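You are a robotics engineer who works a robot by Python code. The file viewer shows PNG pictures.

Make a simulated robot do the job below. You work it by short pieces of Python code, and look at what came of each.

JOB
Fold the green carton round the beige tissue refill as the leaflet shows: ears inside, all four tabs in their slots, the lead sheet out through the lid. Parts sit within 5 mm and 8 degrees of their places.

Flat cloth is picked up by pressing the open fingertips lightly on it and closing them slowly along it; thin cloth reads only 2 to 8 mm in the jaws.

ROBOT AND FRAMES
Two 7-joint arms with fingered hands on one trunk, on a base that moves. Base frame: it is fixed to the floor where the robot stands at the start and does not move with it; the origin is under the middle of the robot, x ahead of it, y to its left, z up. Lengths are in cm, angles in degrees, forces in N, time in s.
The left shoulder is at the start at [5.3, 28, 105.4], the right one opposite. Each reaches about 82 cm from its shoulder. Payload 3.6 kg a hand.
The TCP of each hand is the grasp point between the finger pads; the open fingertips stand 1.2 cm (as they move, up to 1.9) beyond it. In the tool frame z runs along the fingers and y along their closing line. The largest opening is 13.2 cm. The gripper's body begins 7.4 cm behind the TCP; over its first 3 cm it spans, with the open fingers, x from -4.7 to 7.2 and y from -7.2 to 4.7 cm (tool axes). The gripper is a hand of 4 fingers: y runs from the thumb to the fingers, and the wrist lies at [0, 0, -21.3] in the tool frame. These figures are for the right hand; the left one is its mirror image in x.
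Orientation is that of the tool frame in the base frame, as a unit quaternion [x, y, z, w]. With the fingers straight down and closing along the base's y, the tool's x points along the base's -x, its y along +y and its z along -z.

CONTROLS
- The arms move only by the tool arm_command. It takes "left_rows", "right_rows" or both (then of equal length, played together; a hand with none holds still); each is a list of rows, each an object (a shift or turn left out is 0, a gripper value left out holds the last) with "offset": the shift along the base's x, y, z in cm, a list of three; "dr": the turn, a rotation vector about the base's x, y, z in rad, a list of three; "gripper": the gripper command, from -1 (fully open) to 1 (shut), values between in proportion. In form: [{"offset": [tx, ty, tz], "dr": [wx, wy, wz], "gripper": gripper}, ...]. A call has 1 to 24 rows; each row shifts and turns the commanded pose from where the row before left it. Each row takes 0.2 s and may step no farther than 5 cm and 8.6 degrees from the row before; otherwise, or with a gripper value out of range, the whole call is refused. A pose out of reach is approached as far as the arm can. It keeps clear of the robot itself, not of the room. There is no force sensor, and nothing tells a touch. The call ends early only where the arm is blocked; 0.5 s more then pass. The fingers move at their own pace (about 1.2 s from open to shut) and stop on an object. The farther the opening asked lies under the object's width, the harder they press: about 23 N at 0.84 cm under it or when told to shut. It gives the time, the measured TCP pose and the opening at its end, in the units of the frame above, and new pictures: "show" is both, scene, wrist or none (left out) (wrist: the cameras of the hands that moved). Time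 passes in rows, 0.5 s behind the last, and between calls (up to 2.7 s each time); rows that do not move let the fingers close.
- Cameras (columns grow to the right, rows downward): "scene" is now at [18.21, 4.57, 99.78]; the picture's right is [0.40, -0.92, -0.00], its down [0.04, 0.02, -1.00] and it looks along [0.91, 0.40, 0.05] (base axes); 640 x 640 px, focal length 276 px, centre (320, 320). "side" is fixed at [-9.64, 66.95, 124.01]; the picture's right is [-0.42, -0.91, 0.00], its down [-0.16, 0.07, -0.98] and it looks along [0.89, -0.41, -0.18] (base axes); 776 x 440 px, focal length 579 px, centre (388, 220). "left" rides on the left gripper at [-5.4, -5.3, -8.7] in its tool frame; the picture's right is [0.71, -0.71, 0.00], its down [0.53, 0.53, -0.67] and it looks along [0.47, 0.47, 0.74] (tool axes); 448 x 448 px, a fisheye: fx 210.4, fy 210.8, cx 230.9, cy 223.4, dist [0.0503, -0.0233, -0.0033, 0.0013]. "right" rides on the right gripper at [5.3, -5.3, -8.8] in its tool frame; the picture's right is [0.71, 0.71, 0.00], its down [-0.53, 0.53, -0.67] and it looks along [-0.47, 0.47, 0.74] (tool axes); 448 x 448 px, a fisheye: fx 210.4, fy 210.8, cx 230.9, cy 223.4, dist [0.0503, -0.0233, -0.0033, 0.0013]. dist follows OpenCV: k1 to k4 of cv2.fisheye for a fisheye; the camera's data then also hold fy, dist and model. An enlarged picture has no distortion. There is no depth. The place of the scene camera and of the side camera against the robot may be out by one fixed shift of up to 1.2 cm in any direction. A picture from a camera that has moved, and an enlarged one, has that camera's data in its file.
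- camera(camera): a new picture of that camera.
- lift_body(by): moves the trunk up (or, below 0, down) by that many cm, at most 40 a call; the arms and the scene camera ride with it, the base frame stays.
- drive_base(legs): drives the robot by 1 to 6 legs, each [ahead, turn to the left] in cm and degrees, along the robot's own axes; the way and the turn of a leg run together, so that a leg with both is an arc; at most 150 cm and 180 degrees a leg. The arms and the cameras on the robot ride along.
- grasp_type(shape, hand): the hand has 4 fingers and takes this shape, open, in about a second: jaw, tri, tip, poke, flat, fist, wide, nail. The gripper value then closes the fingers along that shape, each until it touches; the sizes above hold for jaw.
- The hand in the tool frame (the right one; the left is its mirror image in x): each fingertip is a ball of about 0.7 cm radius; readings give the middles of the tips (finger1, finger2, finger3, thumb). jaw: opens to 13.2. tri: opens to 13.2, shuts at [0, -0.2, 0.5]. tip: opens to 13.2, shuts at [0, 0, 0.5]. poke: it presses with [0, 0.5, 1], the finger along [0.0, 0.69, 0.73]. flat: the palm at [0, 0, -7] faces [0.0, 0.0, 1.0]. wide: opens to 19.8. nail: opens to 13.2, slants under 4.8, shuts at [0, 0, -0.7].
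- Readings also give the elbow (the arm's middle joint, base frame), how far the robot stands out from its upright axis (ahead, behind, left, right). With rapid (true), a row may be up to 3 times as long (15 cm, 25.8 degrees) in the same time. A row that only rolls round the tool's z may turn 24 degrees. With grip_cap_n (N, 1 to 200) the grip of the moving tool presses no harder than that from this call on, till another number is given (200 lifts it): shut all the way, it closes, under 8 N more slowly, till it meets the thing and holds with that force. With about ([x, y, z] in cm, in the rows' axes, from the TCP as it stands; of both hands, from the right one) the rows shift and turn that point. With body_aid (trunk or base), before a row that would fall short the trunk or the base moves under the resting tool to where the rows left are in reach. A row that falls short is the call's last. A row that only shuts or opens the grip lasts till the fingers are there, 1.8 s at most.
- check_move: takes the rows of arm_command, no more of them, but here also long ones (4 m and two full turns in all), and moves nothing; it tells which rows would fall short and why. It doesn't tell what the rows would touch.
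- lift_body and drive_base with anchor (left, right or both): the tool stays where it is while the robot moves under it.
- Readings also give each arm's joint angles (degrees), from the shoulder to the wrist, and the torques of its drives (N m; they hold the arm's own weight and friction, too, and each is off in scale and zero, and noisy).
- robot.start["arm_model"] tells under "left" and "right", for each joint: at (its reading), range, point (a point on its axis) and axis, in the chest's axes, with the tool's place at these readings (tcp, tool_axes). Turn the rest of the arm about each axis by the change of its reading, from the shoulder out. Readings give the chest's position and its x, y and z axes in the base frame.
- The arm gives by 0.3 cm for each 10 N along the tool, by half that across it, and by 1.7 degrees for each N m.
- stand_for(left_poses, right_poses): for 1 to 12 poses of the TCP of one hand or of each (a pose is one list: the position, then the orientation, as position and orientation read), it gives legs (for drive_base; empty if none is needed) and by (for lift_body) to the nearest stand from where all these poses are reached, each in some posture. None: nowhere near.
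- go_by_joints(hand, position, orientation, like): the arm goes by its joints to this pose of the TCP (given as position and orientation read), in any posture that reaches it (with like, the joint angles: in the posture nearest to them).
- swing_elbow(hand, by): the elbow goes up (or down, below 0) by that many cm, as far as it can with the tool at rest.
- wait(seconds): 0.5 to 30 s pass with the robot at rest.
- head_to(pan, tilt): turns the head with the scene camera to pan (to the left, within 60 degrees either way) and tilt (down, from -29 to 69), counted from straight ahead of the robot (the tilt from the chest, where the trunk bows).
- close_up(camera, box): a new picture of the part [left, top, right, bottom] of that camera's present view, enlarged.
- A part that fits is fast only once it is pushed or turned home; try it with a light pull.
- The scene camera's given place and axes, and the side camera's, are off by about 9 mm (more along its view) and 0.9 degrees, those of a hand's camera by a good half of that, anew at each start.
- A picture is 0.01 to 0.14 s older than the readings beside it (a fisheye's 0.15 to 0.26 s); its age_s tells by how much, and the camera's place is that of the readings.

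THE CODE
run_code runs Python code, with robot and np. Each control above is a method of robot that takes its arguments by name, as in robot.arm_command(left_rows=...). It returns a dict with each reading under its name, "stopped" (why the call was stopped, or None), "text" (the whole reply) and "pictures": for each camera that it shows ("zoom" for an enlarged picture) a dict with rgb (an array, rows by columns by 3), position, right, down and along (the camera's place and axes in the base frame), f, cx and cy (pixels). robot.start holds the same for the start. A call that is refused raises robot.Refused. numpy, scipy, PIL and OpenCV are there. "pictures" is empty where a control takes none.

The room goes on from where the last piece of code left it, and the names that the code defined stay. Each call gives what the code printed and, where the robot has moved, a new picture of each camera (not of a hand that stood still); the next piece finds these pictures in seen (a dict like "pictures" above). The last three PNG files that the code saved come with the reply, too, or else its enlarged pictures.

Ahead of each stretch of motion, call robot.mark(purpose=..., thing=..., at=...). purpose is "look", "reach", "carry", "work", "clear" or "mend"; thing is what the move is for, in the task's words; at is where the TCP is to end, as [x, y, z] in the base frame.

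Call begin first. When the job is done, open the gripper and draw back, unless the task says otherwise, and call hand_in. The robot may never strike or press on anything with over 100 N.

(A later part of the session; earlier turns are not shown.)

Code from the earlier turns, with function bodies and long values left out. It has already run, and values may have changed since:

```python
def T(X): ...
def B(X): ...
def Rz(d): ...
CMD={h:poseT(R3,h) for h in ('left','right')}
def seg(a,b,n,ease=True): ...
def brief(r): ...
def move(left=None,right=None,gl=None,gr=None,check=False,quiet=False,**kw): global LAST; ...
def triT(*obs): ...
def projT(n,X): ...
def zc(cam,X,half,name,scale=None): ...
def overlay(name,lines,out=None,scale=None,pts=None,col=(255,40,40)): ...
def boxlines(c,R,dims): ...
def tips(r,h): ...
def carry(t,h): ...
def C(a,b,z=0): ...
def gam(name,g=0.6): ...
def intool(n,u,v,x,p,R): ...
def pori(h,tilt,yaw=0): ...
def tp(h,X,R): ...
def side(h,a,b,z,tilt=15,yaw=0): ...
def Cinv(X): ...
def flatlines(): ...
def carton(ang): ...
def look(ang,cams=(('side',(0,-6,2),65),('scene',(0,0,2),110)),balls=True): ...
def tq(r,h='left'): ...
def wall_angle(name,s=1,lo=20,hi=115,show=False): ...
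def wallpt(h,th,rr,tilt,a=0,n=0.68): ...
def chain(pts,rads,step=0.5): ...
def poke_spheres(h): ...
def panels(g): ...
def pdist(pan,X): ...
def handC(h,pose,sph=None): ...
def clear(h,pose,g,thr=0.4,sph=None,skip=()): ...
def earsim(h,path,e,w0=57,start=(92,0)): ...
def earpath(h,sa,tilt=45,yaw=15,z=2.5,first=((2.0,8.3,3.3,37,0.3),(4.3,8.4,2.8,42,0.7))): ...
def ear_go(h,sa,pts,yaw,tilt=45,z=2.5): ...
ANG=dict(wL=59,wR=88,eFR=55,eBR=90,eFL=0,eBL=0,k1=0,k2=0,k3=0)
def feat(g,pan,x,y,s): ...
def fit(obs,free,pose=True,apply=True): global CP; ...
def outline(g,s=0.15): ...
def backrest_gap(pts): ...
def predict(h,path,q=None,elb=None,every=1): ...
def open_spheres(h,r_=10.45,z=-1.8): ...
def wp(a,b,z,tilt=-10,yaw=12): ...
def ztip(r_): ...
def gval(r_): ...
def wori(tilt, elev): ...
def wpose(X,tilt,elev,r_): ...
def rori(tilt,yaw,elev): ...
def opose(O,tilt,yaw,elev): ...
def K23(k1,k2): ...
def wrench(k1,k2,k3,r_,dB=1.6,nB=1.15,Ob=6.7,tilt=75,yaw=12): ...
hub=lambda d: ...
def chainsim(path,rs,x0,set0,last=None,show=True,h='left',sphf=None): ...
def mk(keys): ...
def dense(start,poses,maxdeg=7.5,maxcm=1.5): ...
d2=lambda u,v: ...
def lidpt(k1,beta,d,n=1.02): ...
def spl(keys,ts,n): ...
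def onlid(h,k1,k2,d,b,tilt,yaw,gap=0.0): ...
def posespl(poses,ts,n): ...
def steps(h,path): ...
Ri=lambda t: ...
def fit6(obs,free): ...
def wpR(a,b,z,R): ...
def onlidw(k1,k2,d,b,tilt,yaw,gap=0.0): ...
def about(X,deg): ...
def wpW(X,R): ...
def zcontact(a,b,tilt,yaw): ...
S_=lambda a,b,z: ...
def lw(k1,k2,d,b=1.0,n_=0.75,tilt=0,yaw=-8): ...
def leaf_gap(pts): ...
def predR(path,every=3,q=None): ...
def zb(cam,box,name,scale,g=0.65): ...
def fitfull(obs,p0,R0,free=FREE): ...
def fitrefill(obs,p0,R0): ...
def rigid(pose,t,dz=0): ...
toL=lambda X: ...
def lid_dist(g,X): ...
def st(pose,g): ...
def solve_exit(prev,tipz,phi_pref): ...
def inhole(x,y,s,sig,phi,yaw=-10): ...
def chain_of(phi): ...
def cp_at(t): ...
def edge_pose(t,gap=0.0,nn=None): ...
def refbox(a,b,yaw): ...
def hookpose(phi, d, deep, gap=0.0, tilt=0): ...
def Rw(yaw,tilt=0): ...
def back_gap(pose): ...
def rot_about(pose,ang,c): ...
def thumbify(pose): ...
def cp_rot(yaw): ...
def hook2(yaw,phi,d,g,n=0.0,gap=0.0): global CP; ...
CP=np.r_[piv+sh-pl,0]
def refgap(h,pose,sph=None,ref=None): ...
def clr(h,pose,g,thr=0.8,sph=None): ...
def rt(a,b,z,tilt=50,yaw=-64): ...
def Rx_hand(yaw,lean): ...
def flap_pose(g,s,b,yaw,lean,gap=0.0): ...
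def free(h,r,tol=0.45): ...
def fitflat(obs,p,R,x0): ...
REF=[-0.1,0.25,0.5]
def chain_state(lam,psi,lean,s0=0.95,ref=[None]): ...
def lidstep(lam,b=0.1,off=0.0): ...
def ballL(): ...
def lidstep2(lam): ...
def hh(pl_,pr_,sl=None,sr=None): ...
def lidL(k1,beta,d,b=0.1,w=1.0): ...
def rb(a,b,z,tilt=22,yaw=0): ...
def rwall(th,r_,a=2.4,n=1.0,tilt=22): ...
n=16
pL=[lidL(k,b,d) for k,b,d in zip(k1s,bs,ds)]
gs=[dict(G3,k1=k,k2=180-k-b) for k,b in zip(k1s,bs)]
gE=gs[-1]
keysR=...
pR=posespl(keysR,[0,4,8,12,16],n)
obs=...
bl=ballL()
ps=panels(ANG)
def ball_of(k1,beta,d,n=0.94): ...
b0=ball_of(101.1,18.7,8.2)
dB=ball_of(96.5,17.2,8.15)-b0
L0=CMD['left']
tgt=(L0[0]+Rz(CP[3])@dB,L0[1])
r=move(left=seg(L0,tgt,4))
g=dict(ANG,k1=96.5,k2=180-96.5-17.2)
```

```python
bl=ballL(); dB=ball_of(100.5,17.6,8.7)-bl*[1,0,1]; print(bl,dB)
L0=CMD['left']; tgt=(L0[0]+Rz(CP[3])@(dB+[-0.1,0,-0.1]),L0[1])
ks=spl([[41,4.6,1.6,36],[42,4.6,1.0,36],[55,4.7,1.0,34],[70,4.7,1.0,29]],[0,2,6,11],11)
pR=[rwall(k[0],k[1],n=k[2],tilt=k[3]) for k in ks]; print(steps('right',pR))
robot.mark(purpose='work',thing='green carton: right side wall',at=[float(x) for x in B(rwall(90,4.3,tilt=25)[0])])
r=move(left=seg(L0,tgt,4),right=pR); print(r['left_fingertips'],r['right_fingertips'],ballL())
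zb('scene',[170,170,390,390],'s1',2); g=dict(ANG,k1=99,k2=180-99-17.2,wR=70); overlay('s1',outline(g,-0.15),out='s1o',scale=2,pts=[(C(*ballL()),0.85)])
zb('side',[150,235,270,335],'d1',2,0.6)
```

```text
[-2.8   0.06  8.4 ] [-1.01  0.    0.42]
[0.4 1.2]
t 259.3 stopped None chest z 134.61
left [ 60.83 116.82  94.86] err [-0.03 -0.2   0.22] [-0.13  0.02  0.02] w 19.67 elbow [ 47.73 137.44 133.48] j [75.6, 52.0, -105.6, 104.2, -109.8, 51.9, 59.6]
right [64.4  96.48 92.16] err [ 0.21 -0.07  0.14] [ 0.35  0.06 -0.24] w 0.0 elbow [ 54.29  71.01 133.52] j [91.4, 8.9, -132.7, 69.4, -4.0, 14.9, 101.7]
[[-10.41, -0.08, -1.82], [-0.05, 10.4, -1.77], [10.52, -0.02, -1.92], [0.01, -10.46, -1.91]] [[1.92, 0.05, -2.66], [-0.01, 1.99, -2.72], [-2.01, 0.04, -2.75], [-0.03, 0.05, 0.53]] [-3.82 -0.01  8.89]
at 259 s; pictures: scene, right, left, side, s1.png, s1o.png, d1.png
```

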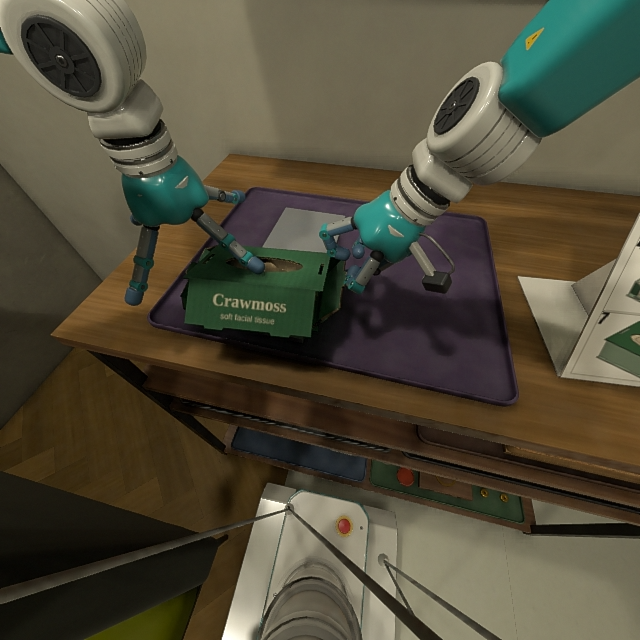

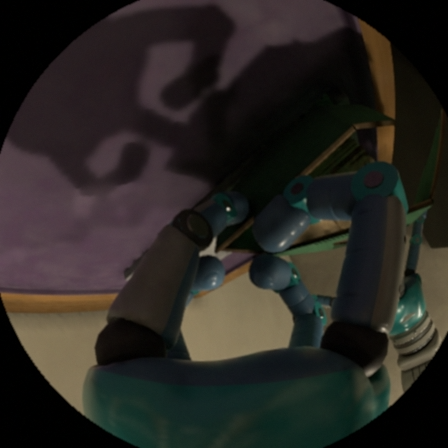

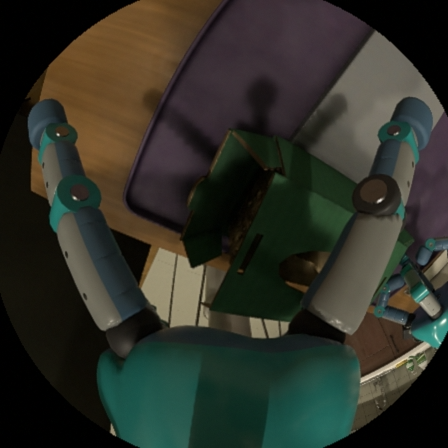

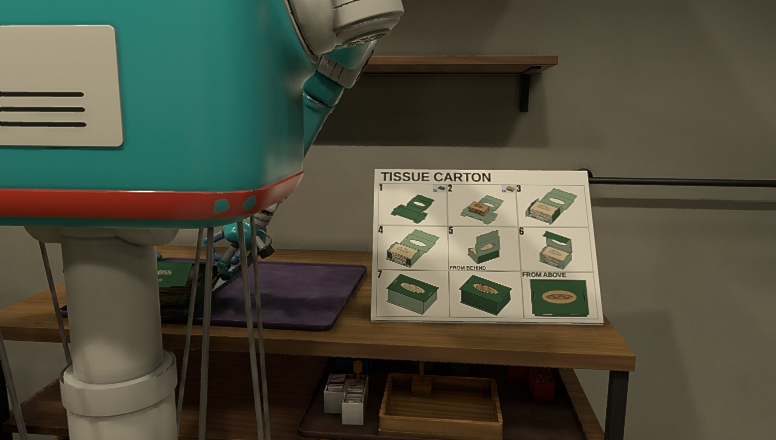

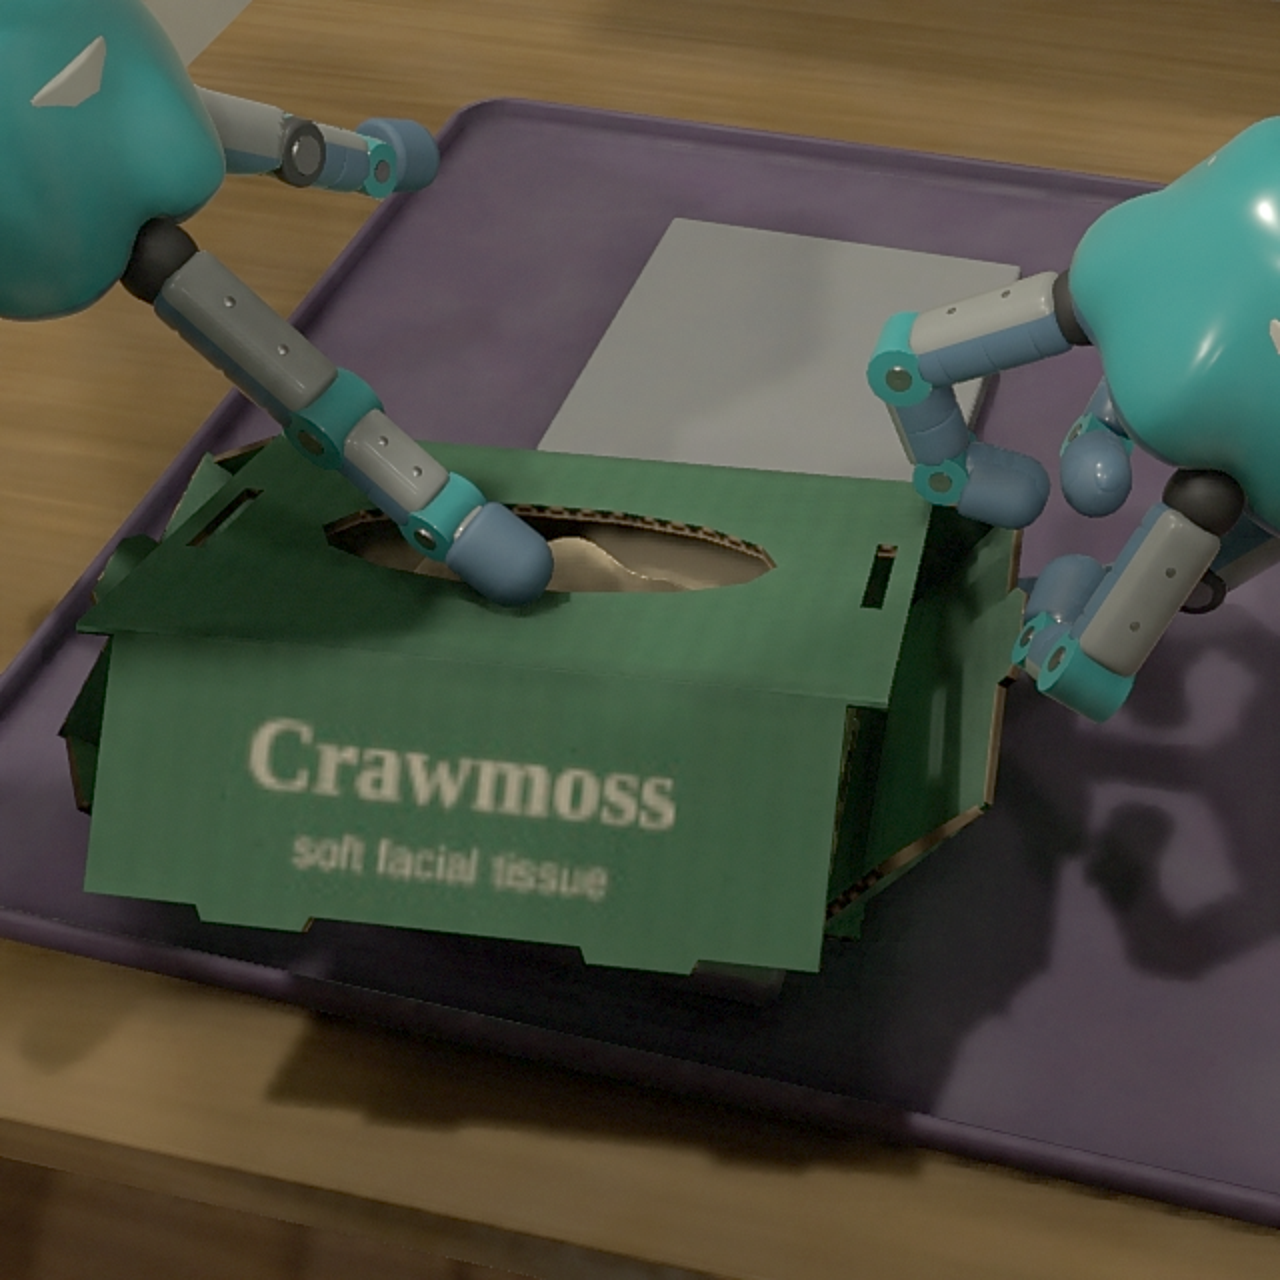

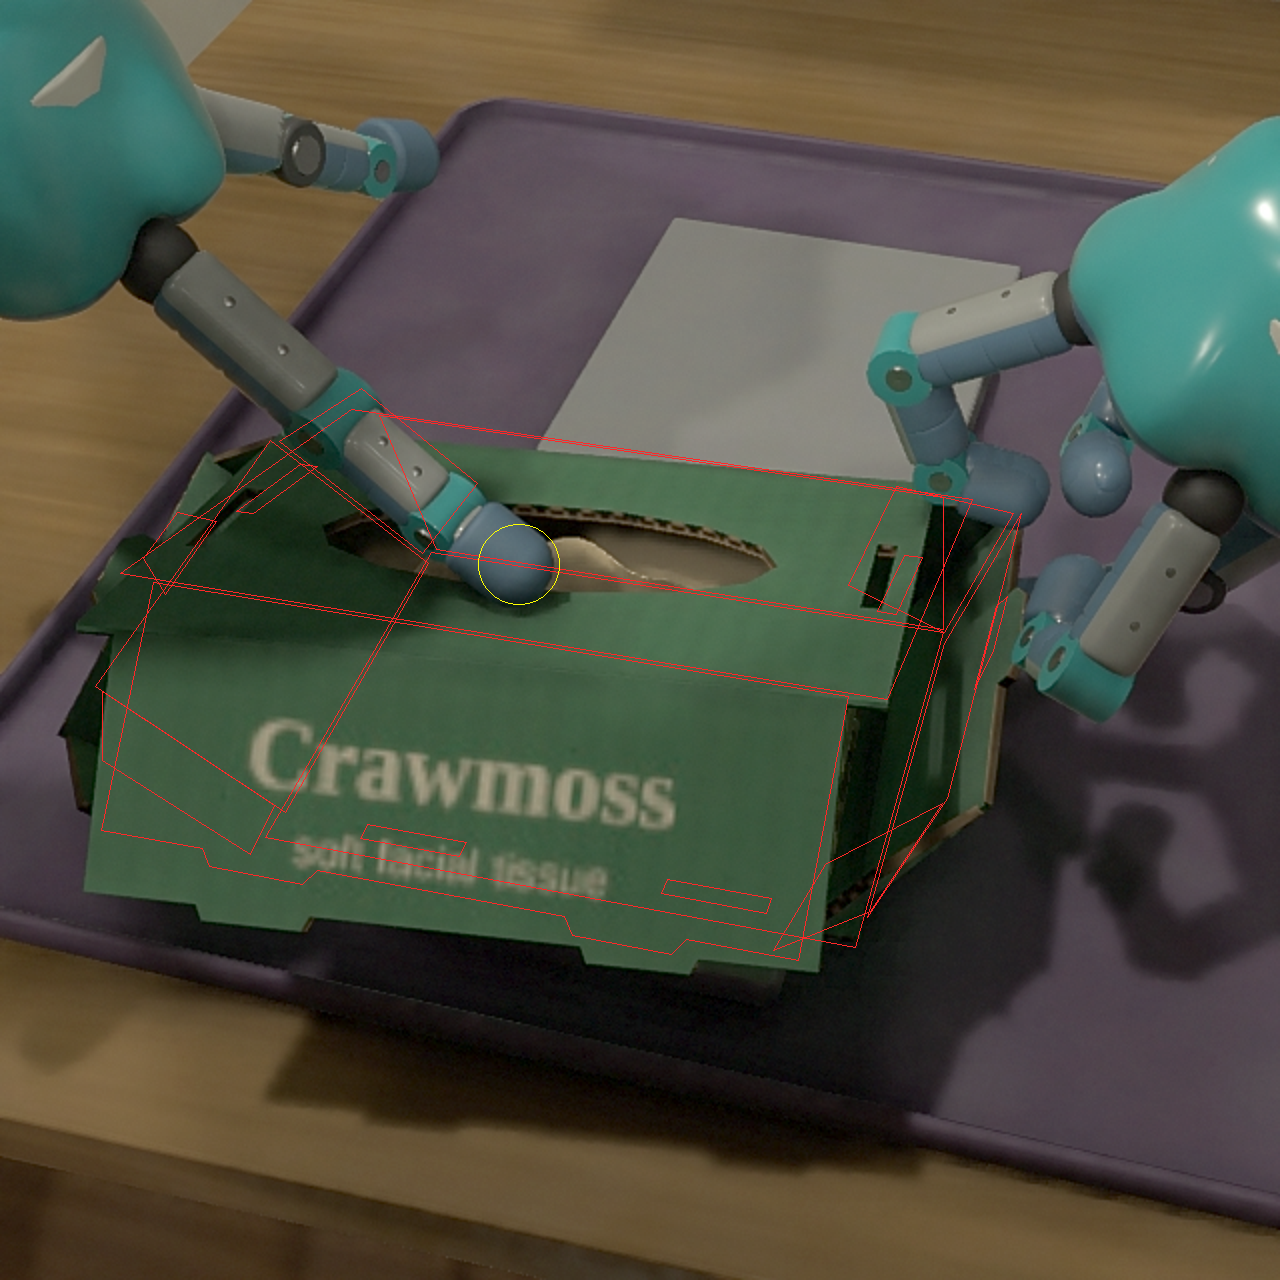

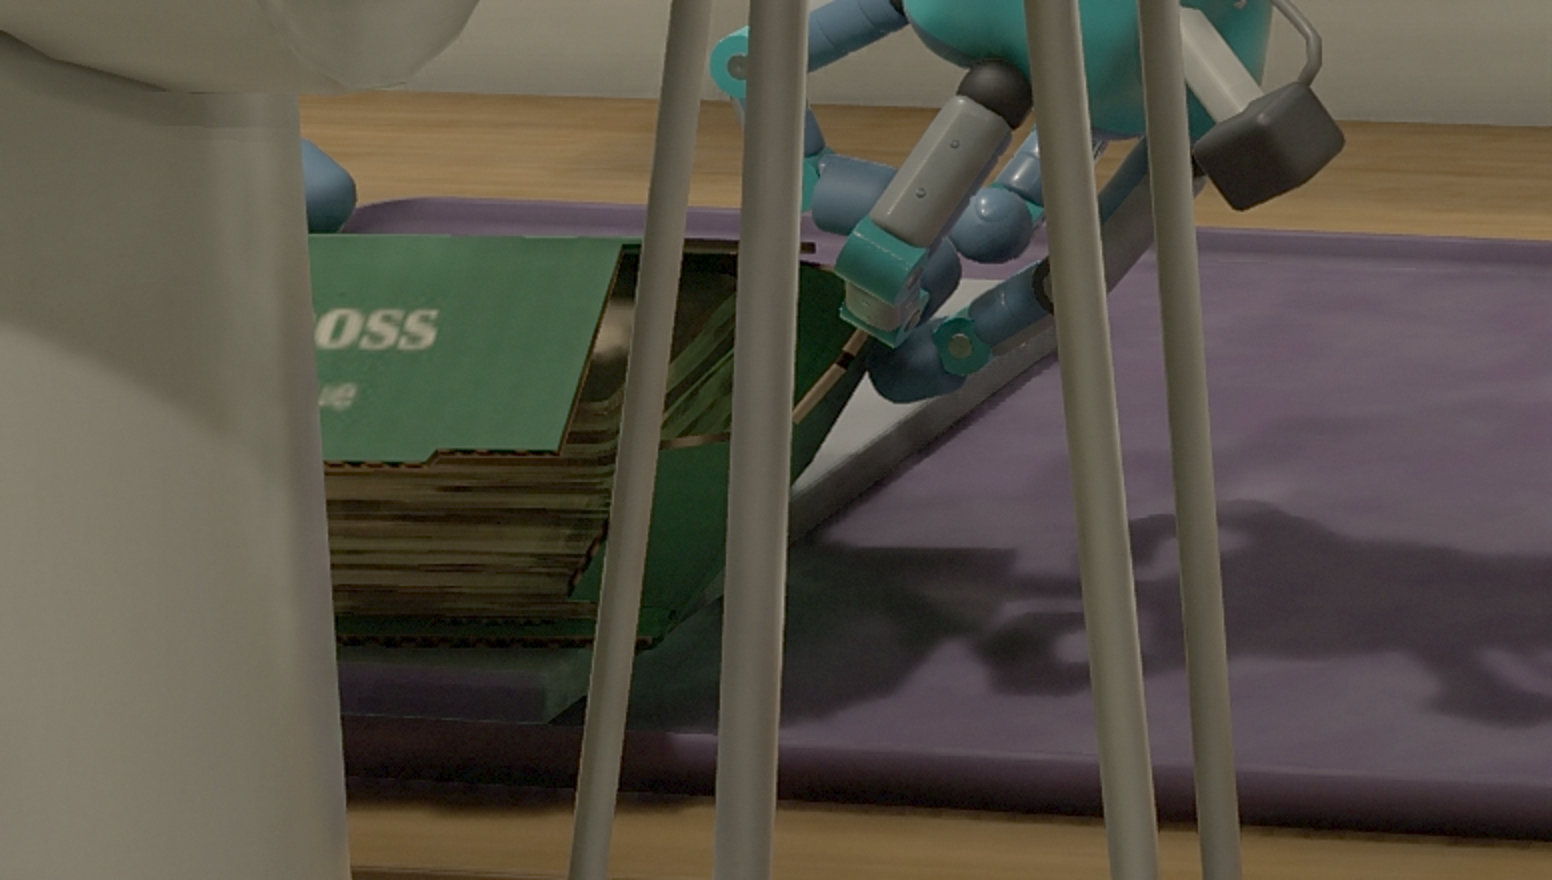

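```python
ANG.update(k1=99,k2=64,wR=58)
obs=[('s1','lid',10.47,-8.42,-0.15,888,702),('s1','lid',10.47,8.42,-0.15,77,627),('s1','lid',3.75,-7.41,-0.15,878,546),('s1','lid',6.76,-7.84,-0.15,882,608),('s1','lid',3.75,7.41,-0.15,265,490),('s1','lid',6.76,7.84,-0.15,185,546),
('s1','flap',5.39,-7.62,-0.15,818,971),('s1','flap',5.39,7.62,-0.15,85,891),('s1','wR',-4.86,5.38,0.15,985,803),('s1','wL',-4.86,5.38,0.15,62,732),('s1','wL',4.86,5.38,0.15,208,455),('s1','base',-5.91,-7.72,0.15,861,935),('s1','wR',4.86,5.38,0.15,1012,531)]
p,R,g=fitfull(obs,CP[:3],Rz(CP[3]),free=['k1','k2','k3','wL','wR'])
fit(obs,['k1','k2','k3','wL','wR'])
bl=ballL(); ps=panels(ANG); print('ball',bl,'lid',(bl-ps['lid'][0])@ps['lid'][1],K23(ANG['k1'],ANG['k2']),'beta',180-ANG['k1']-ANG['k2'])
print(clr('right',CMD['right'],ANG,1.0))
overlay('s1',outline(ANG,-0.15)+refbox(*REF),out='s1o',scale=2,pts=[(C(*bl),0.85)])
zb('right',[150,60,448,358],'r1',2,0.45); zb('left',[170,110,430,370],'l1',2,0.5)
```

```text
[ 61.14 107.16  88.15] yaw,pitch,roll [ 5.9 -2.2  0.2] {'k1': 99.4, 'k2': 63.2, 'k3': 50.1, 'wL': 46.4, 'wR': 56.7} [ 0.7  1.4  0.2  0.8  1.9  1.7  1.1  0.5  1.4  1.3  0.3  2.4 12.9]
pose [ 61.12 107.27  87.8    6.2 ] {'k1': 99.5, 'k2': 63.8, 'k3': 49.4, 'wL': 47.3, 'wR': 55.0} res [3.5 3.6 3.3 2.8 6.2 5.1 4.4 0.6 0.3 0.2 6.9 3.9 7. ]
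ball [-3.22 -0.33  8.89] lid [ 8.22 -0.33 -1.27] (array([4.3 , 5.31]), array([-5.67,  8.29])) beta 16.700843344031178
{'thumb-wR': -0.51, 'sx+-tabR': 0.89, 'thumb-tabR': -0.24}
at 259 s; pictures: s1o.png, r1.png, l1.png
```

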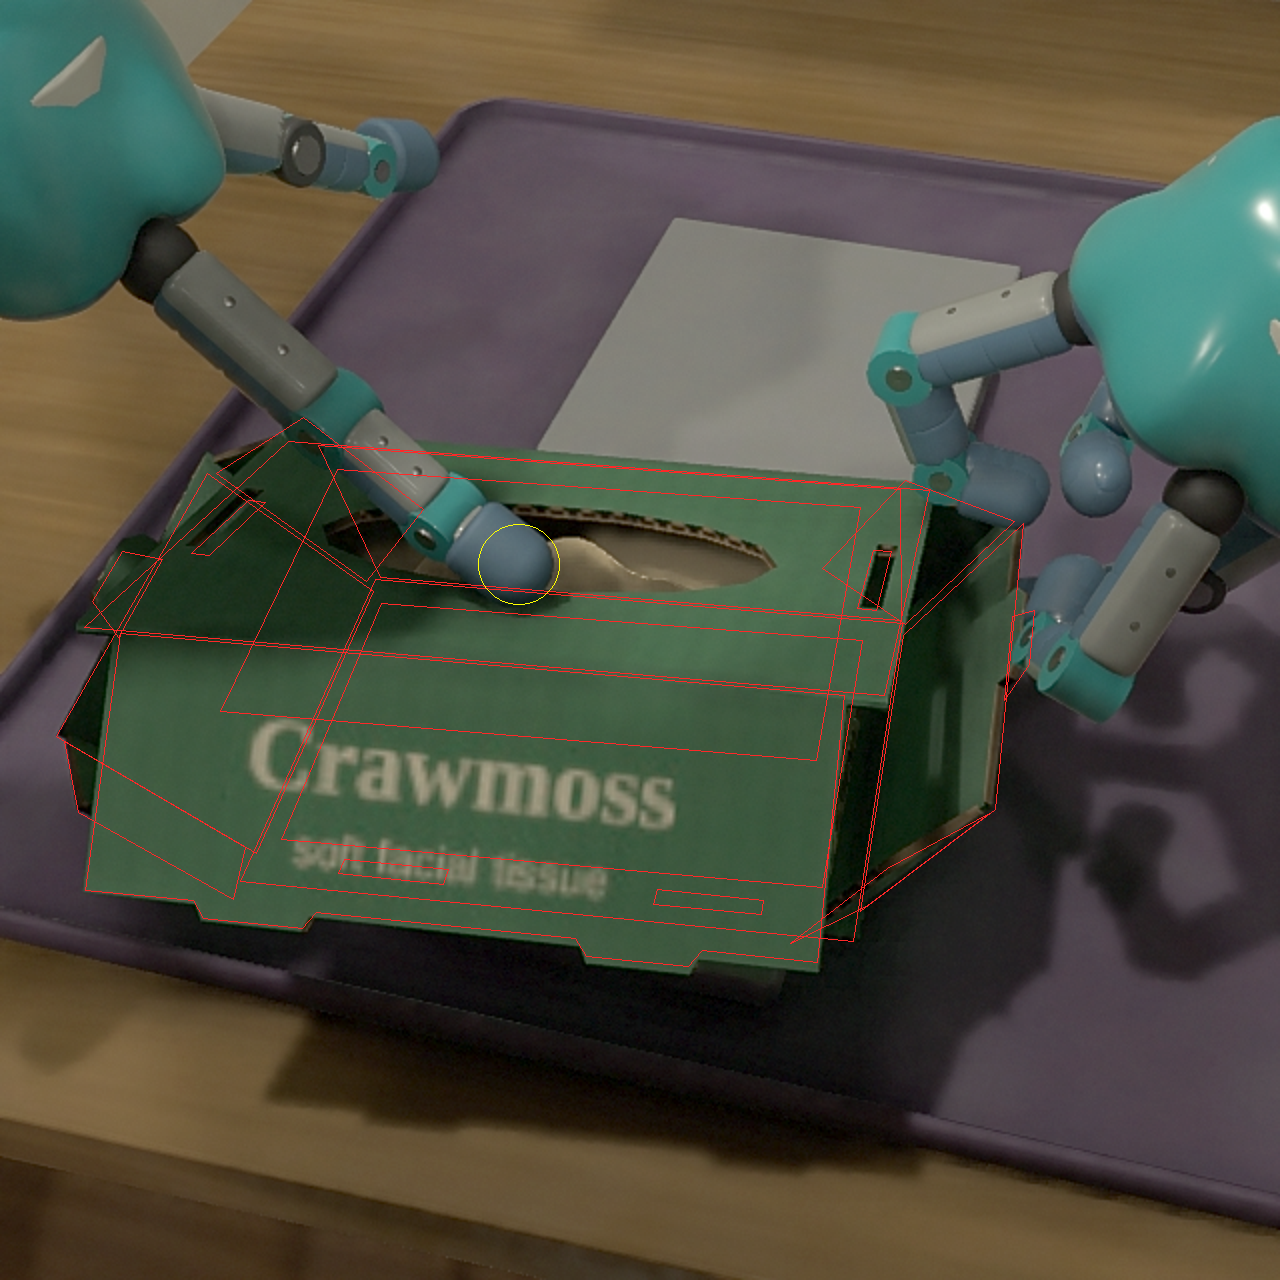

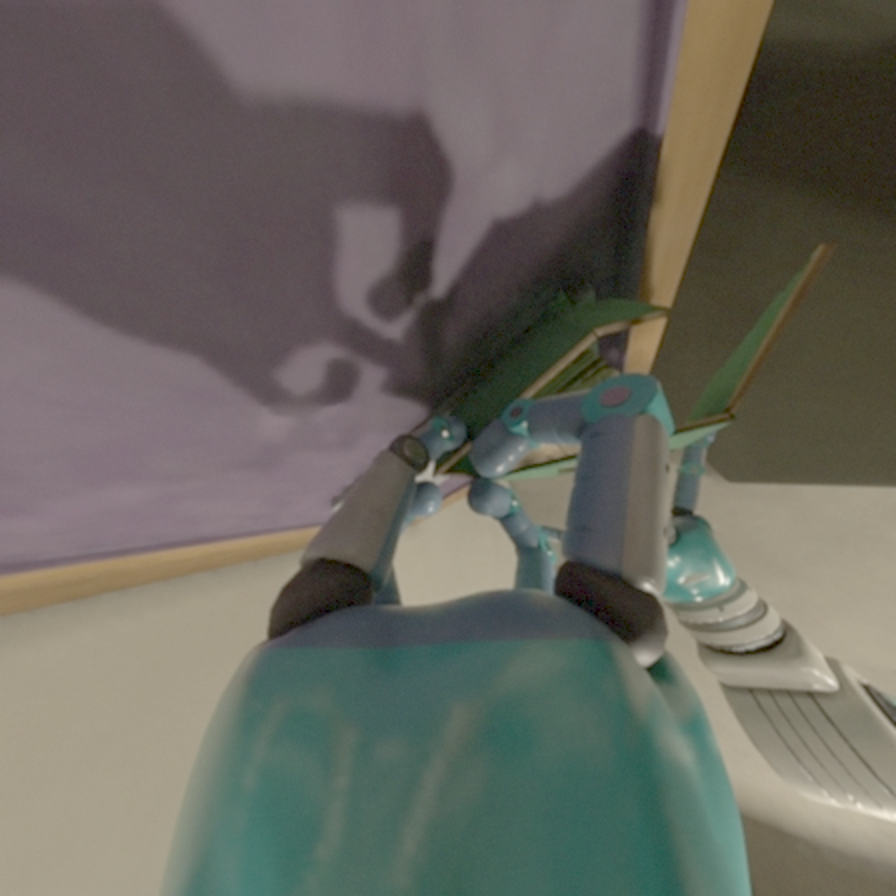

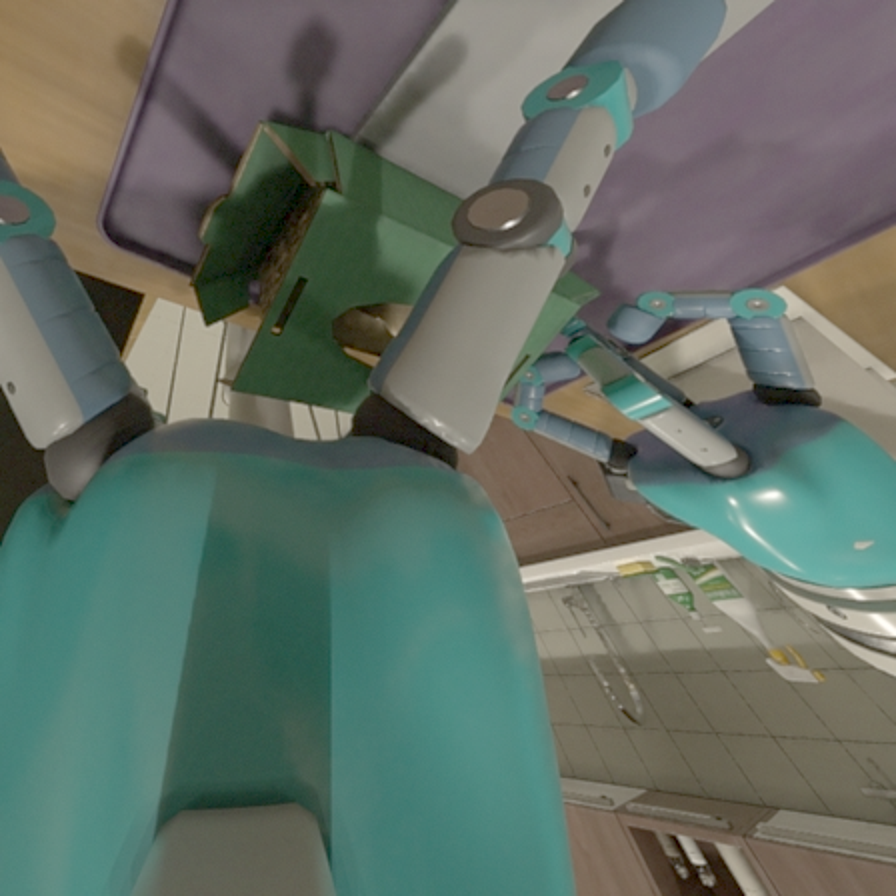

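```python
CP=np.array([61.14,107.18,87.8,6.0])
R0_=CMD['right']; c0=Cinv(R0_[0]); print(c0)
Rt=pori('right',40,-12)
keysR=[R0_,(C(c0[0],c0[1]-1.3,c0[2]-0.9),R0_[1]),(C(c0[0]-0.3,c0[1]-3.6,c0[2]+0.2),pori('right',34,-8)),(C(1.3,-16.3,7.0),Rt)]
pR=posespl(keysR,[0,3,6,9],9); print(steps('right',pR))
robot.mark(purpose='mend',thing='green carton: right side wall (new grip with the lid)',at=[float(x) for x in B(pR[-1][0])])
r=move(right=pR)
r=robot.grasp_type(shape='tip',hand='right'); LAST=r; brief(r); print(r['right_fingertips'])
zb('scene',[170,150,430,410],'s1',2); g=dict(ANG,wR=45); overlay('s1',outline(g,-0.15),out='s1o',scale=2,pts=[(C(*ballL()),0.85)])
zb('right',[60,40,440,420],'r1',2,0.45)
```

```text
[  1.93 -10.89   4.22]
[1.2 2.6]
t 261.6 stopped None chest z 134.61
left [ 60.84 116.81  94.85] err [-0.02 -0.22  0.21] [-0.14  0.02  0.17] w 19.67 elbow [ 48.06 137.28 133.68] j [75.6, 51.9, -105.6, 104.2, -109.8, 52.0, 59.8]
right [64.18 91.11 94.82] err [0.05 0.   0.02] [ 0.29  0.16 -0.03] w 0.0 elbow [ 54.44  60.05 133.26] j [84.1, 28.7, -121.1, 85.3, -6.5, 6.6, 91.2]
t 262.5 stopped None chest z 134.61
left [ 60.84 116.83  94.84] err [-0.02 -0.2   0.2 ] [0.02 0.04 0.18] w 19.67 elbow [ 48.06 137.28 133.68] j [75.6, 51.9, -105.6, 104.2, -109.8, 52.0, 59.8]
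right [64.22 91.09 94.81] err [ 0.08 -0.01  0.01] [0.38 0.25 0.12] w 13.11 elbow [ 54.44  60.05 133.26] j [84.1, 28.7, -121.1, 85.2, -6.5, 6.7, 91.2]
[[9.35, -0.01, -0.61], [0.02, 7.01, 0.66], [-9.17, -0.07, -0.64], [-0.02, -7.15, 0.59]]
at 262 s; pictures: scene, right, side, s1.png, s1o.png, r1.png
```

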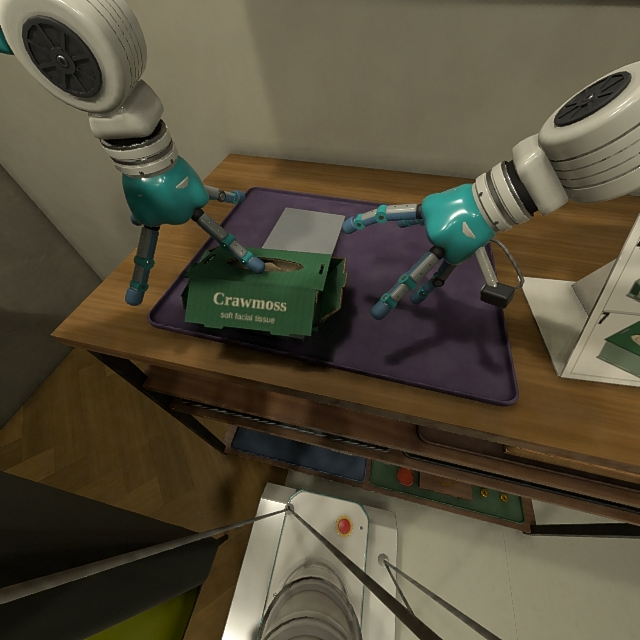

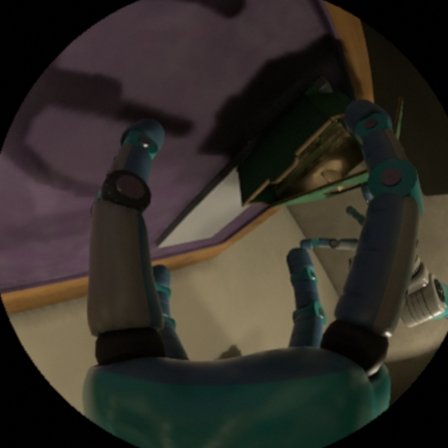

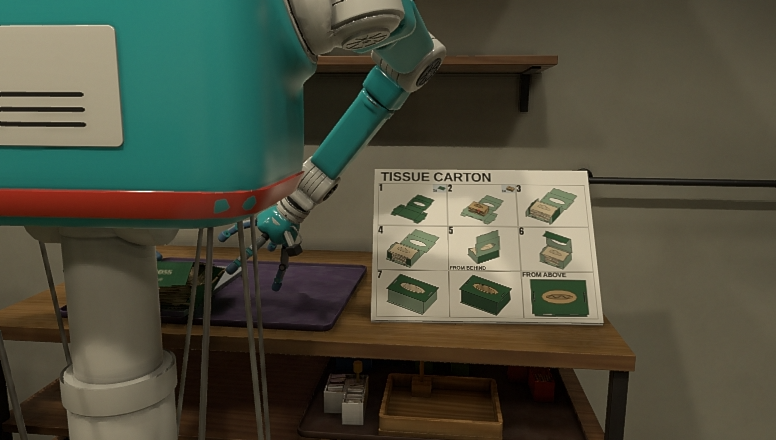

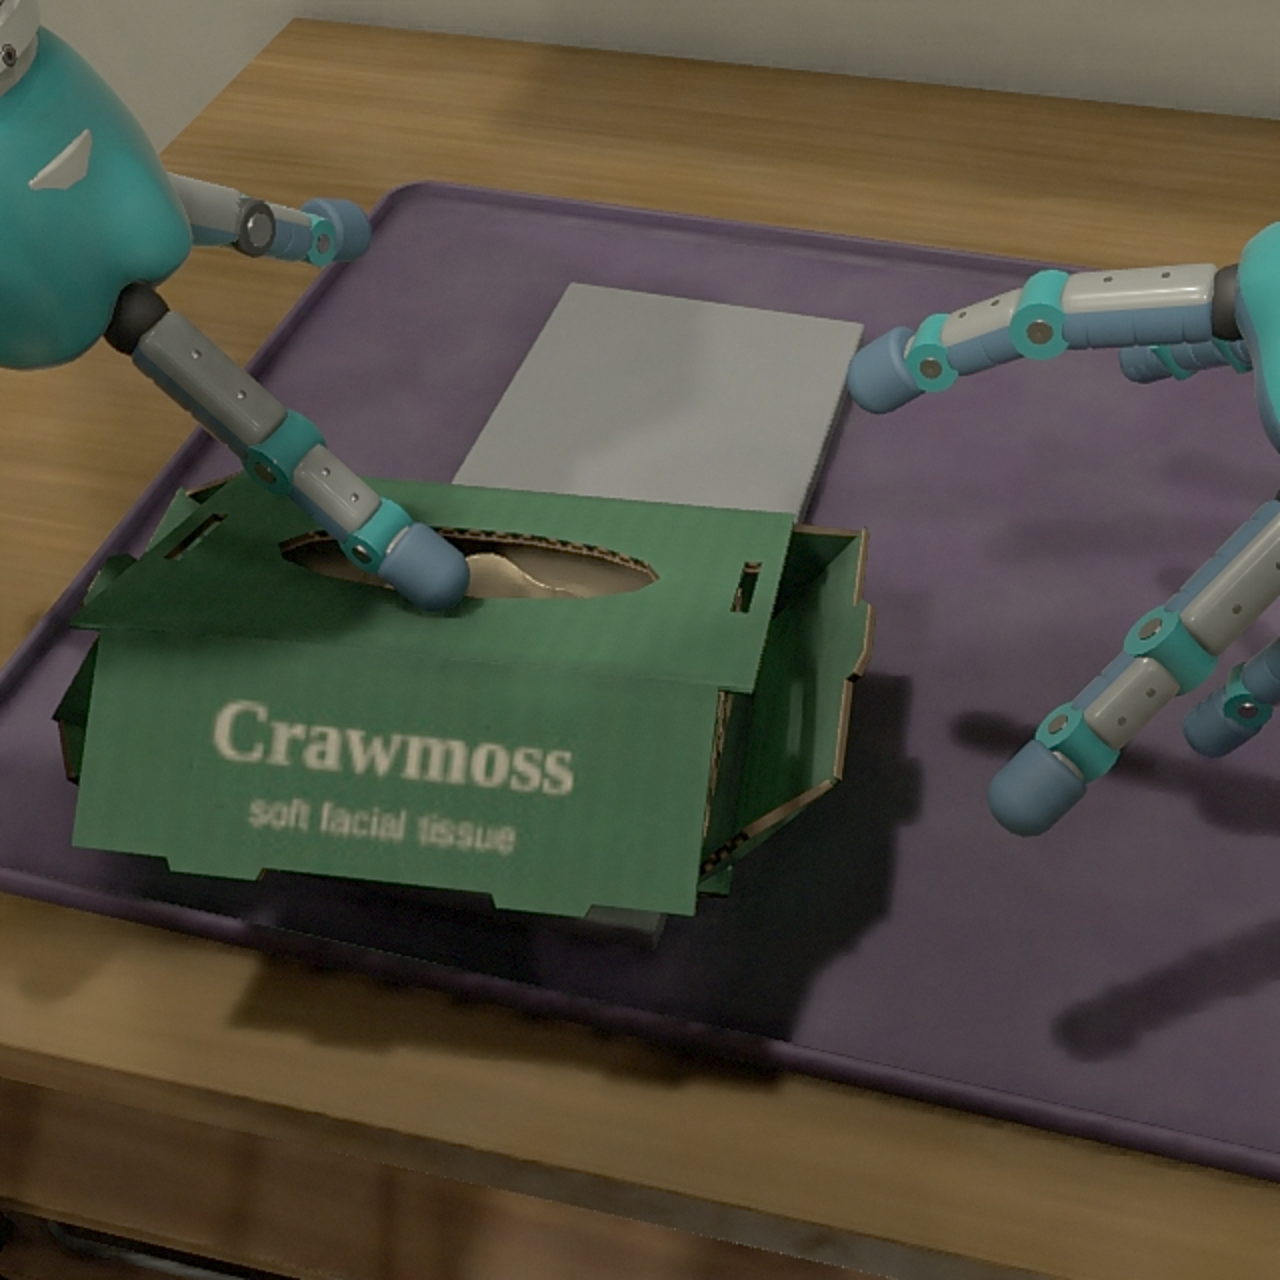

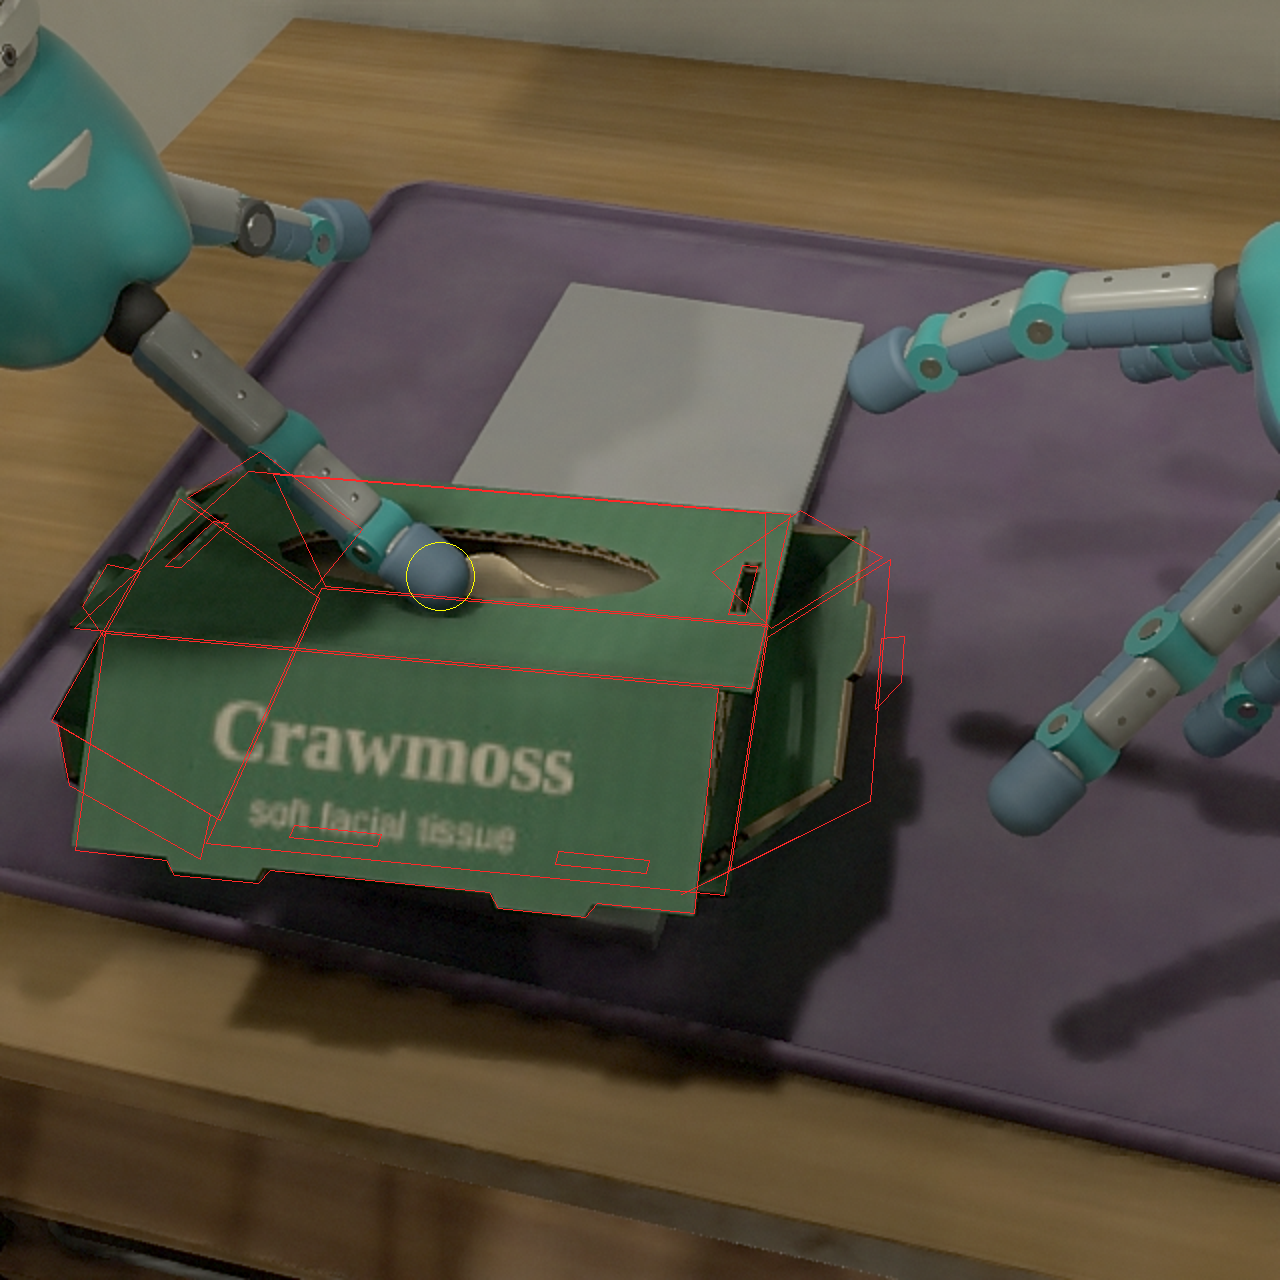

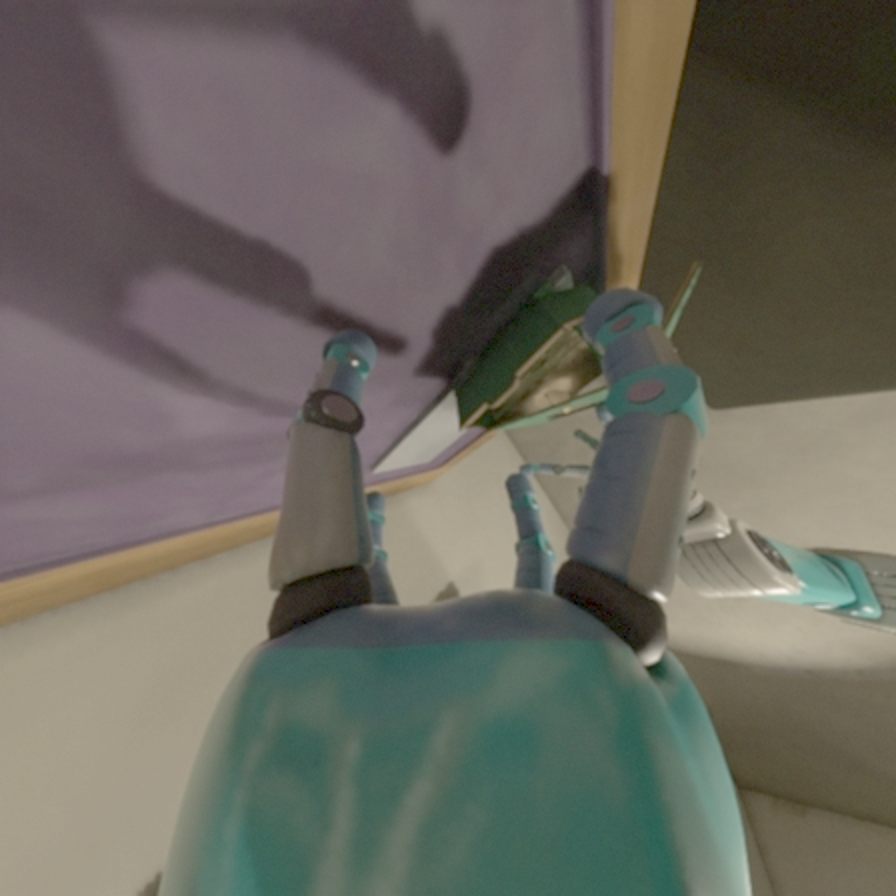

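```python
obs=[('s1','lid',10.47,-8.42,-0.15,752,690),('s1','lid',10.47,8.42,-0.15,71,622),('s1','lid',-0.05,-8.42,-0.15,795,515),('s1','lid',3.75,-7.41,-0.15,744,562),('s1','lid',6.76,-7.84,-0.15,748,613),('s1','lid',3.75,7.41,-0.15,227,515),('s1','lid',6.76,7.84,-0.15,163,559),
('s1','flap',5.39,-7.62,-0.15,694,914),('s1','flap',5.39,7.62,-0.15,73,846),('s1','wR',-4.86,5.38,0.15,835,779),('s1','wL',-4.86,5.38,0.15,53,718),('s1','wL',4.86,5.38,0.15,183,491),('s1','base',-5.91,-7.72,0.15,730,893),('s1','wR',4.86,5.38,0.15,861,533)]
p,R,g=fitfull(obs,CP[:3],Rz(CP[3]),free=['k1','k2','k3','wL','wR'])
zb('scene',[310,235,365,290],'s2',2,0.5)
zb('right',[225,130,335,240],'r1',2,0.4)
zb('side',[180,245,240,305],'d1',2,0.45)
```

```text
[ 61.14 107.08  88.  ] yaw,pitch,roll [ 5.5 -1.   0. ] {'k1': 100.1, 'k2': 62.0, 'k3': 51.2, 'wL': 44.5, 'wR': 56.7} [1.8 0.3 1.1 1.  0.4 1.4 0.9 0.2 0.2 0.8 0.5 0.7 1.9 1. ]
at 262 s; pictures: s2.png, r1.png, d1.png
```

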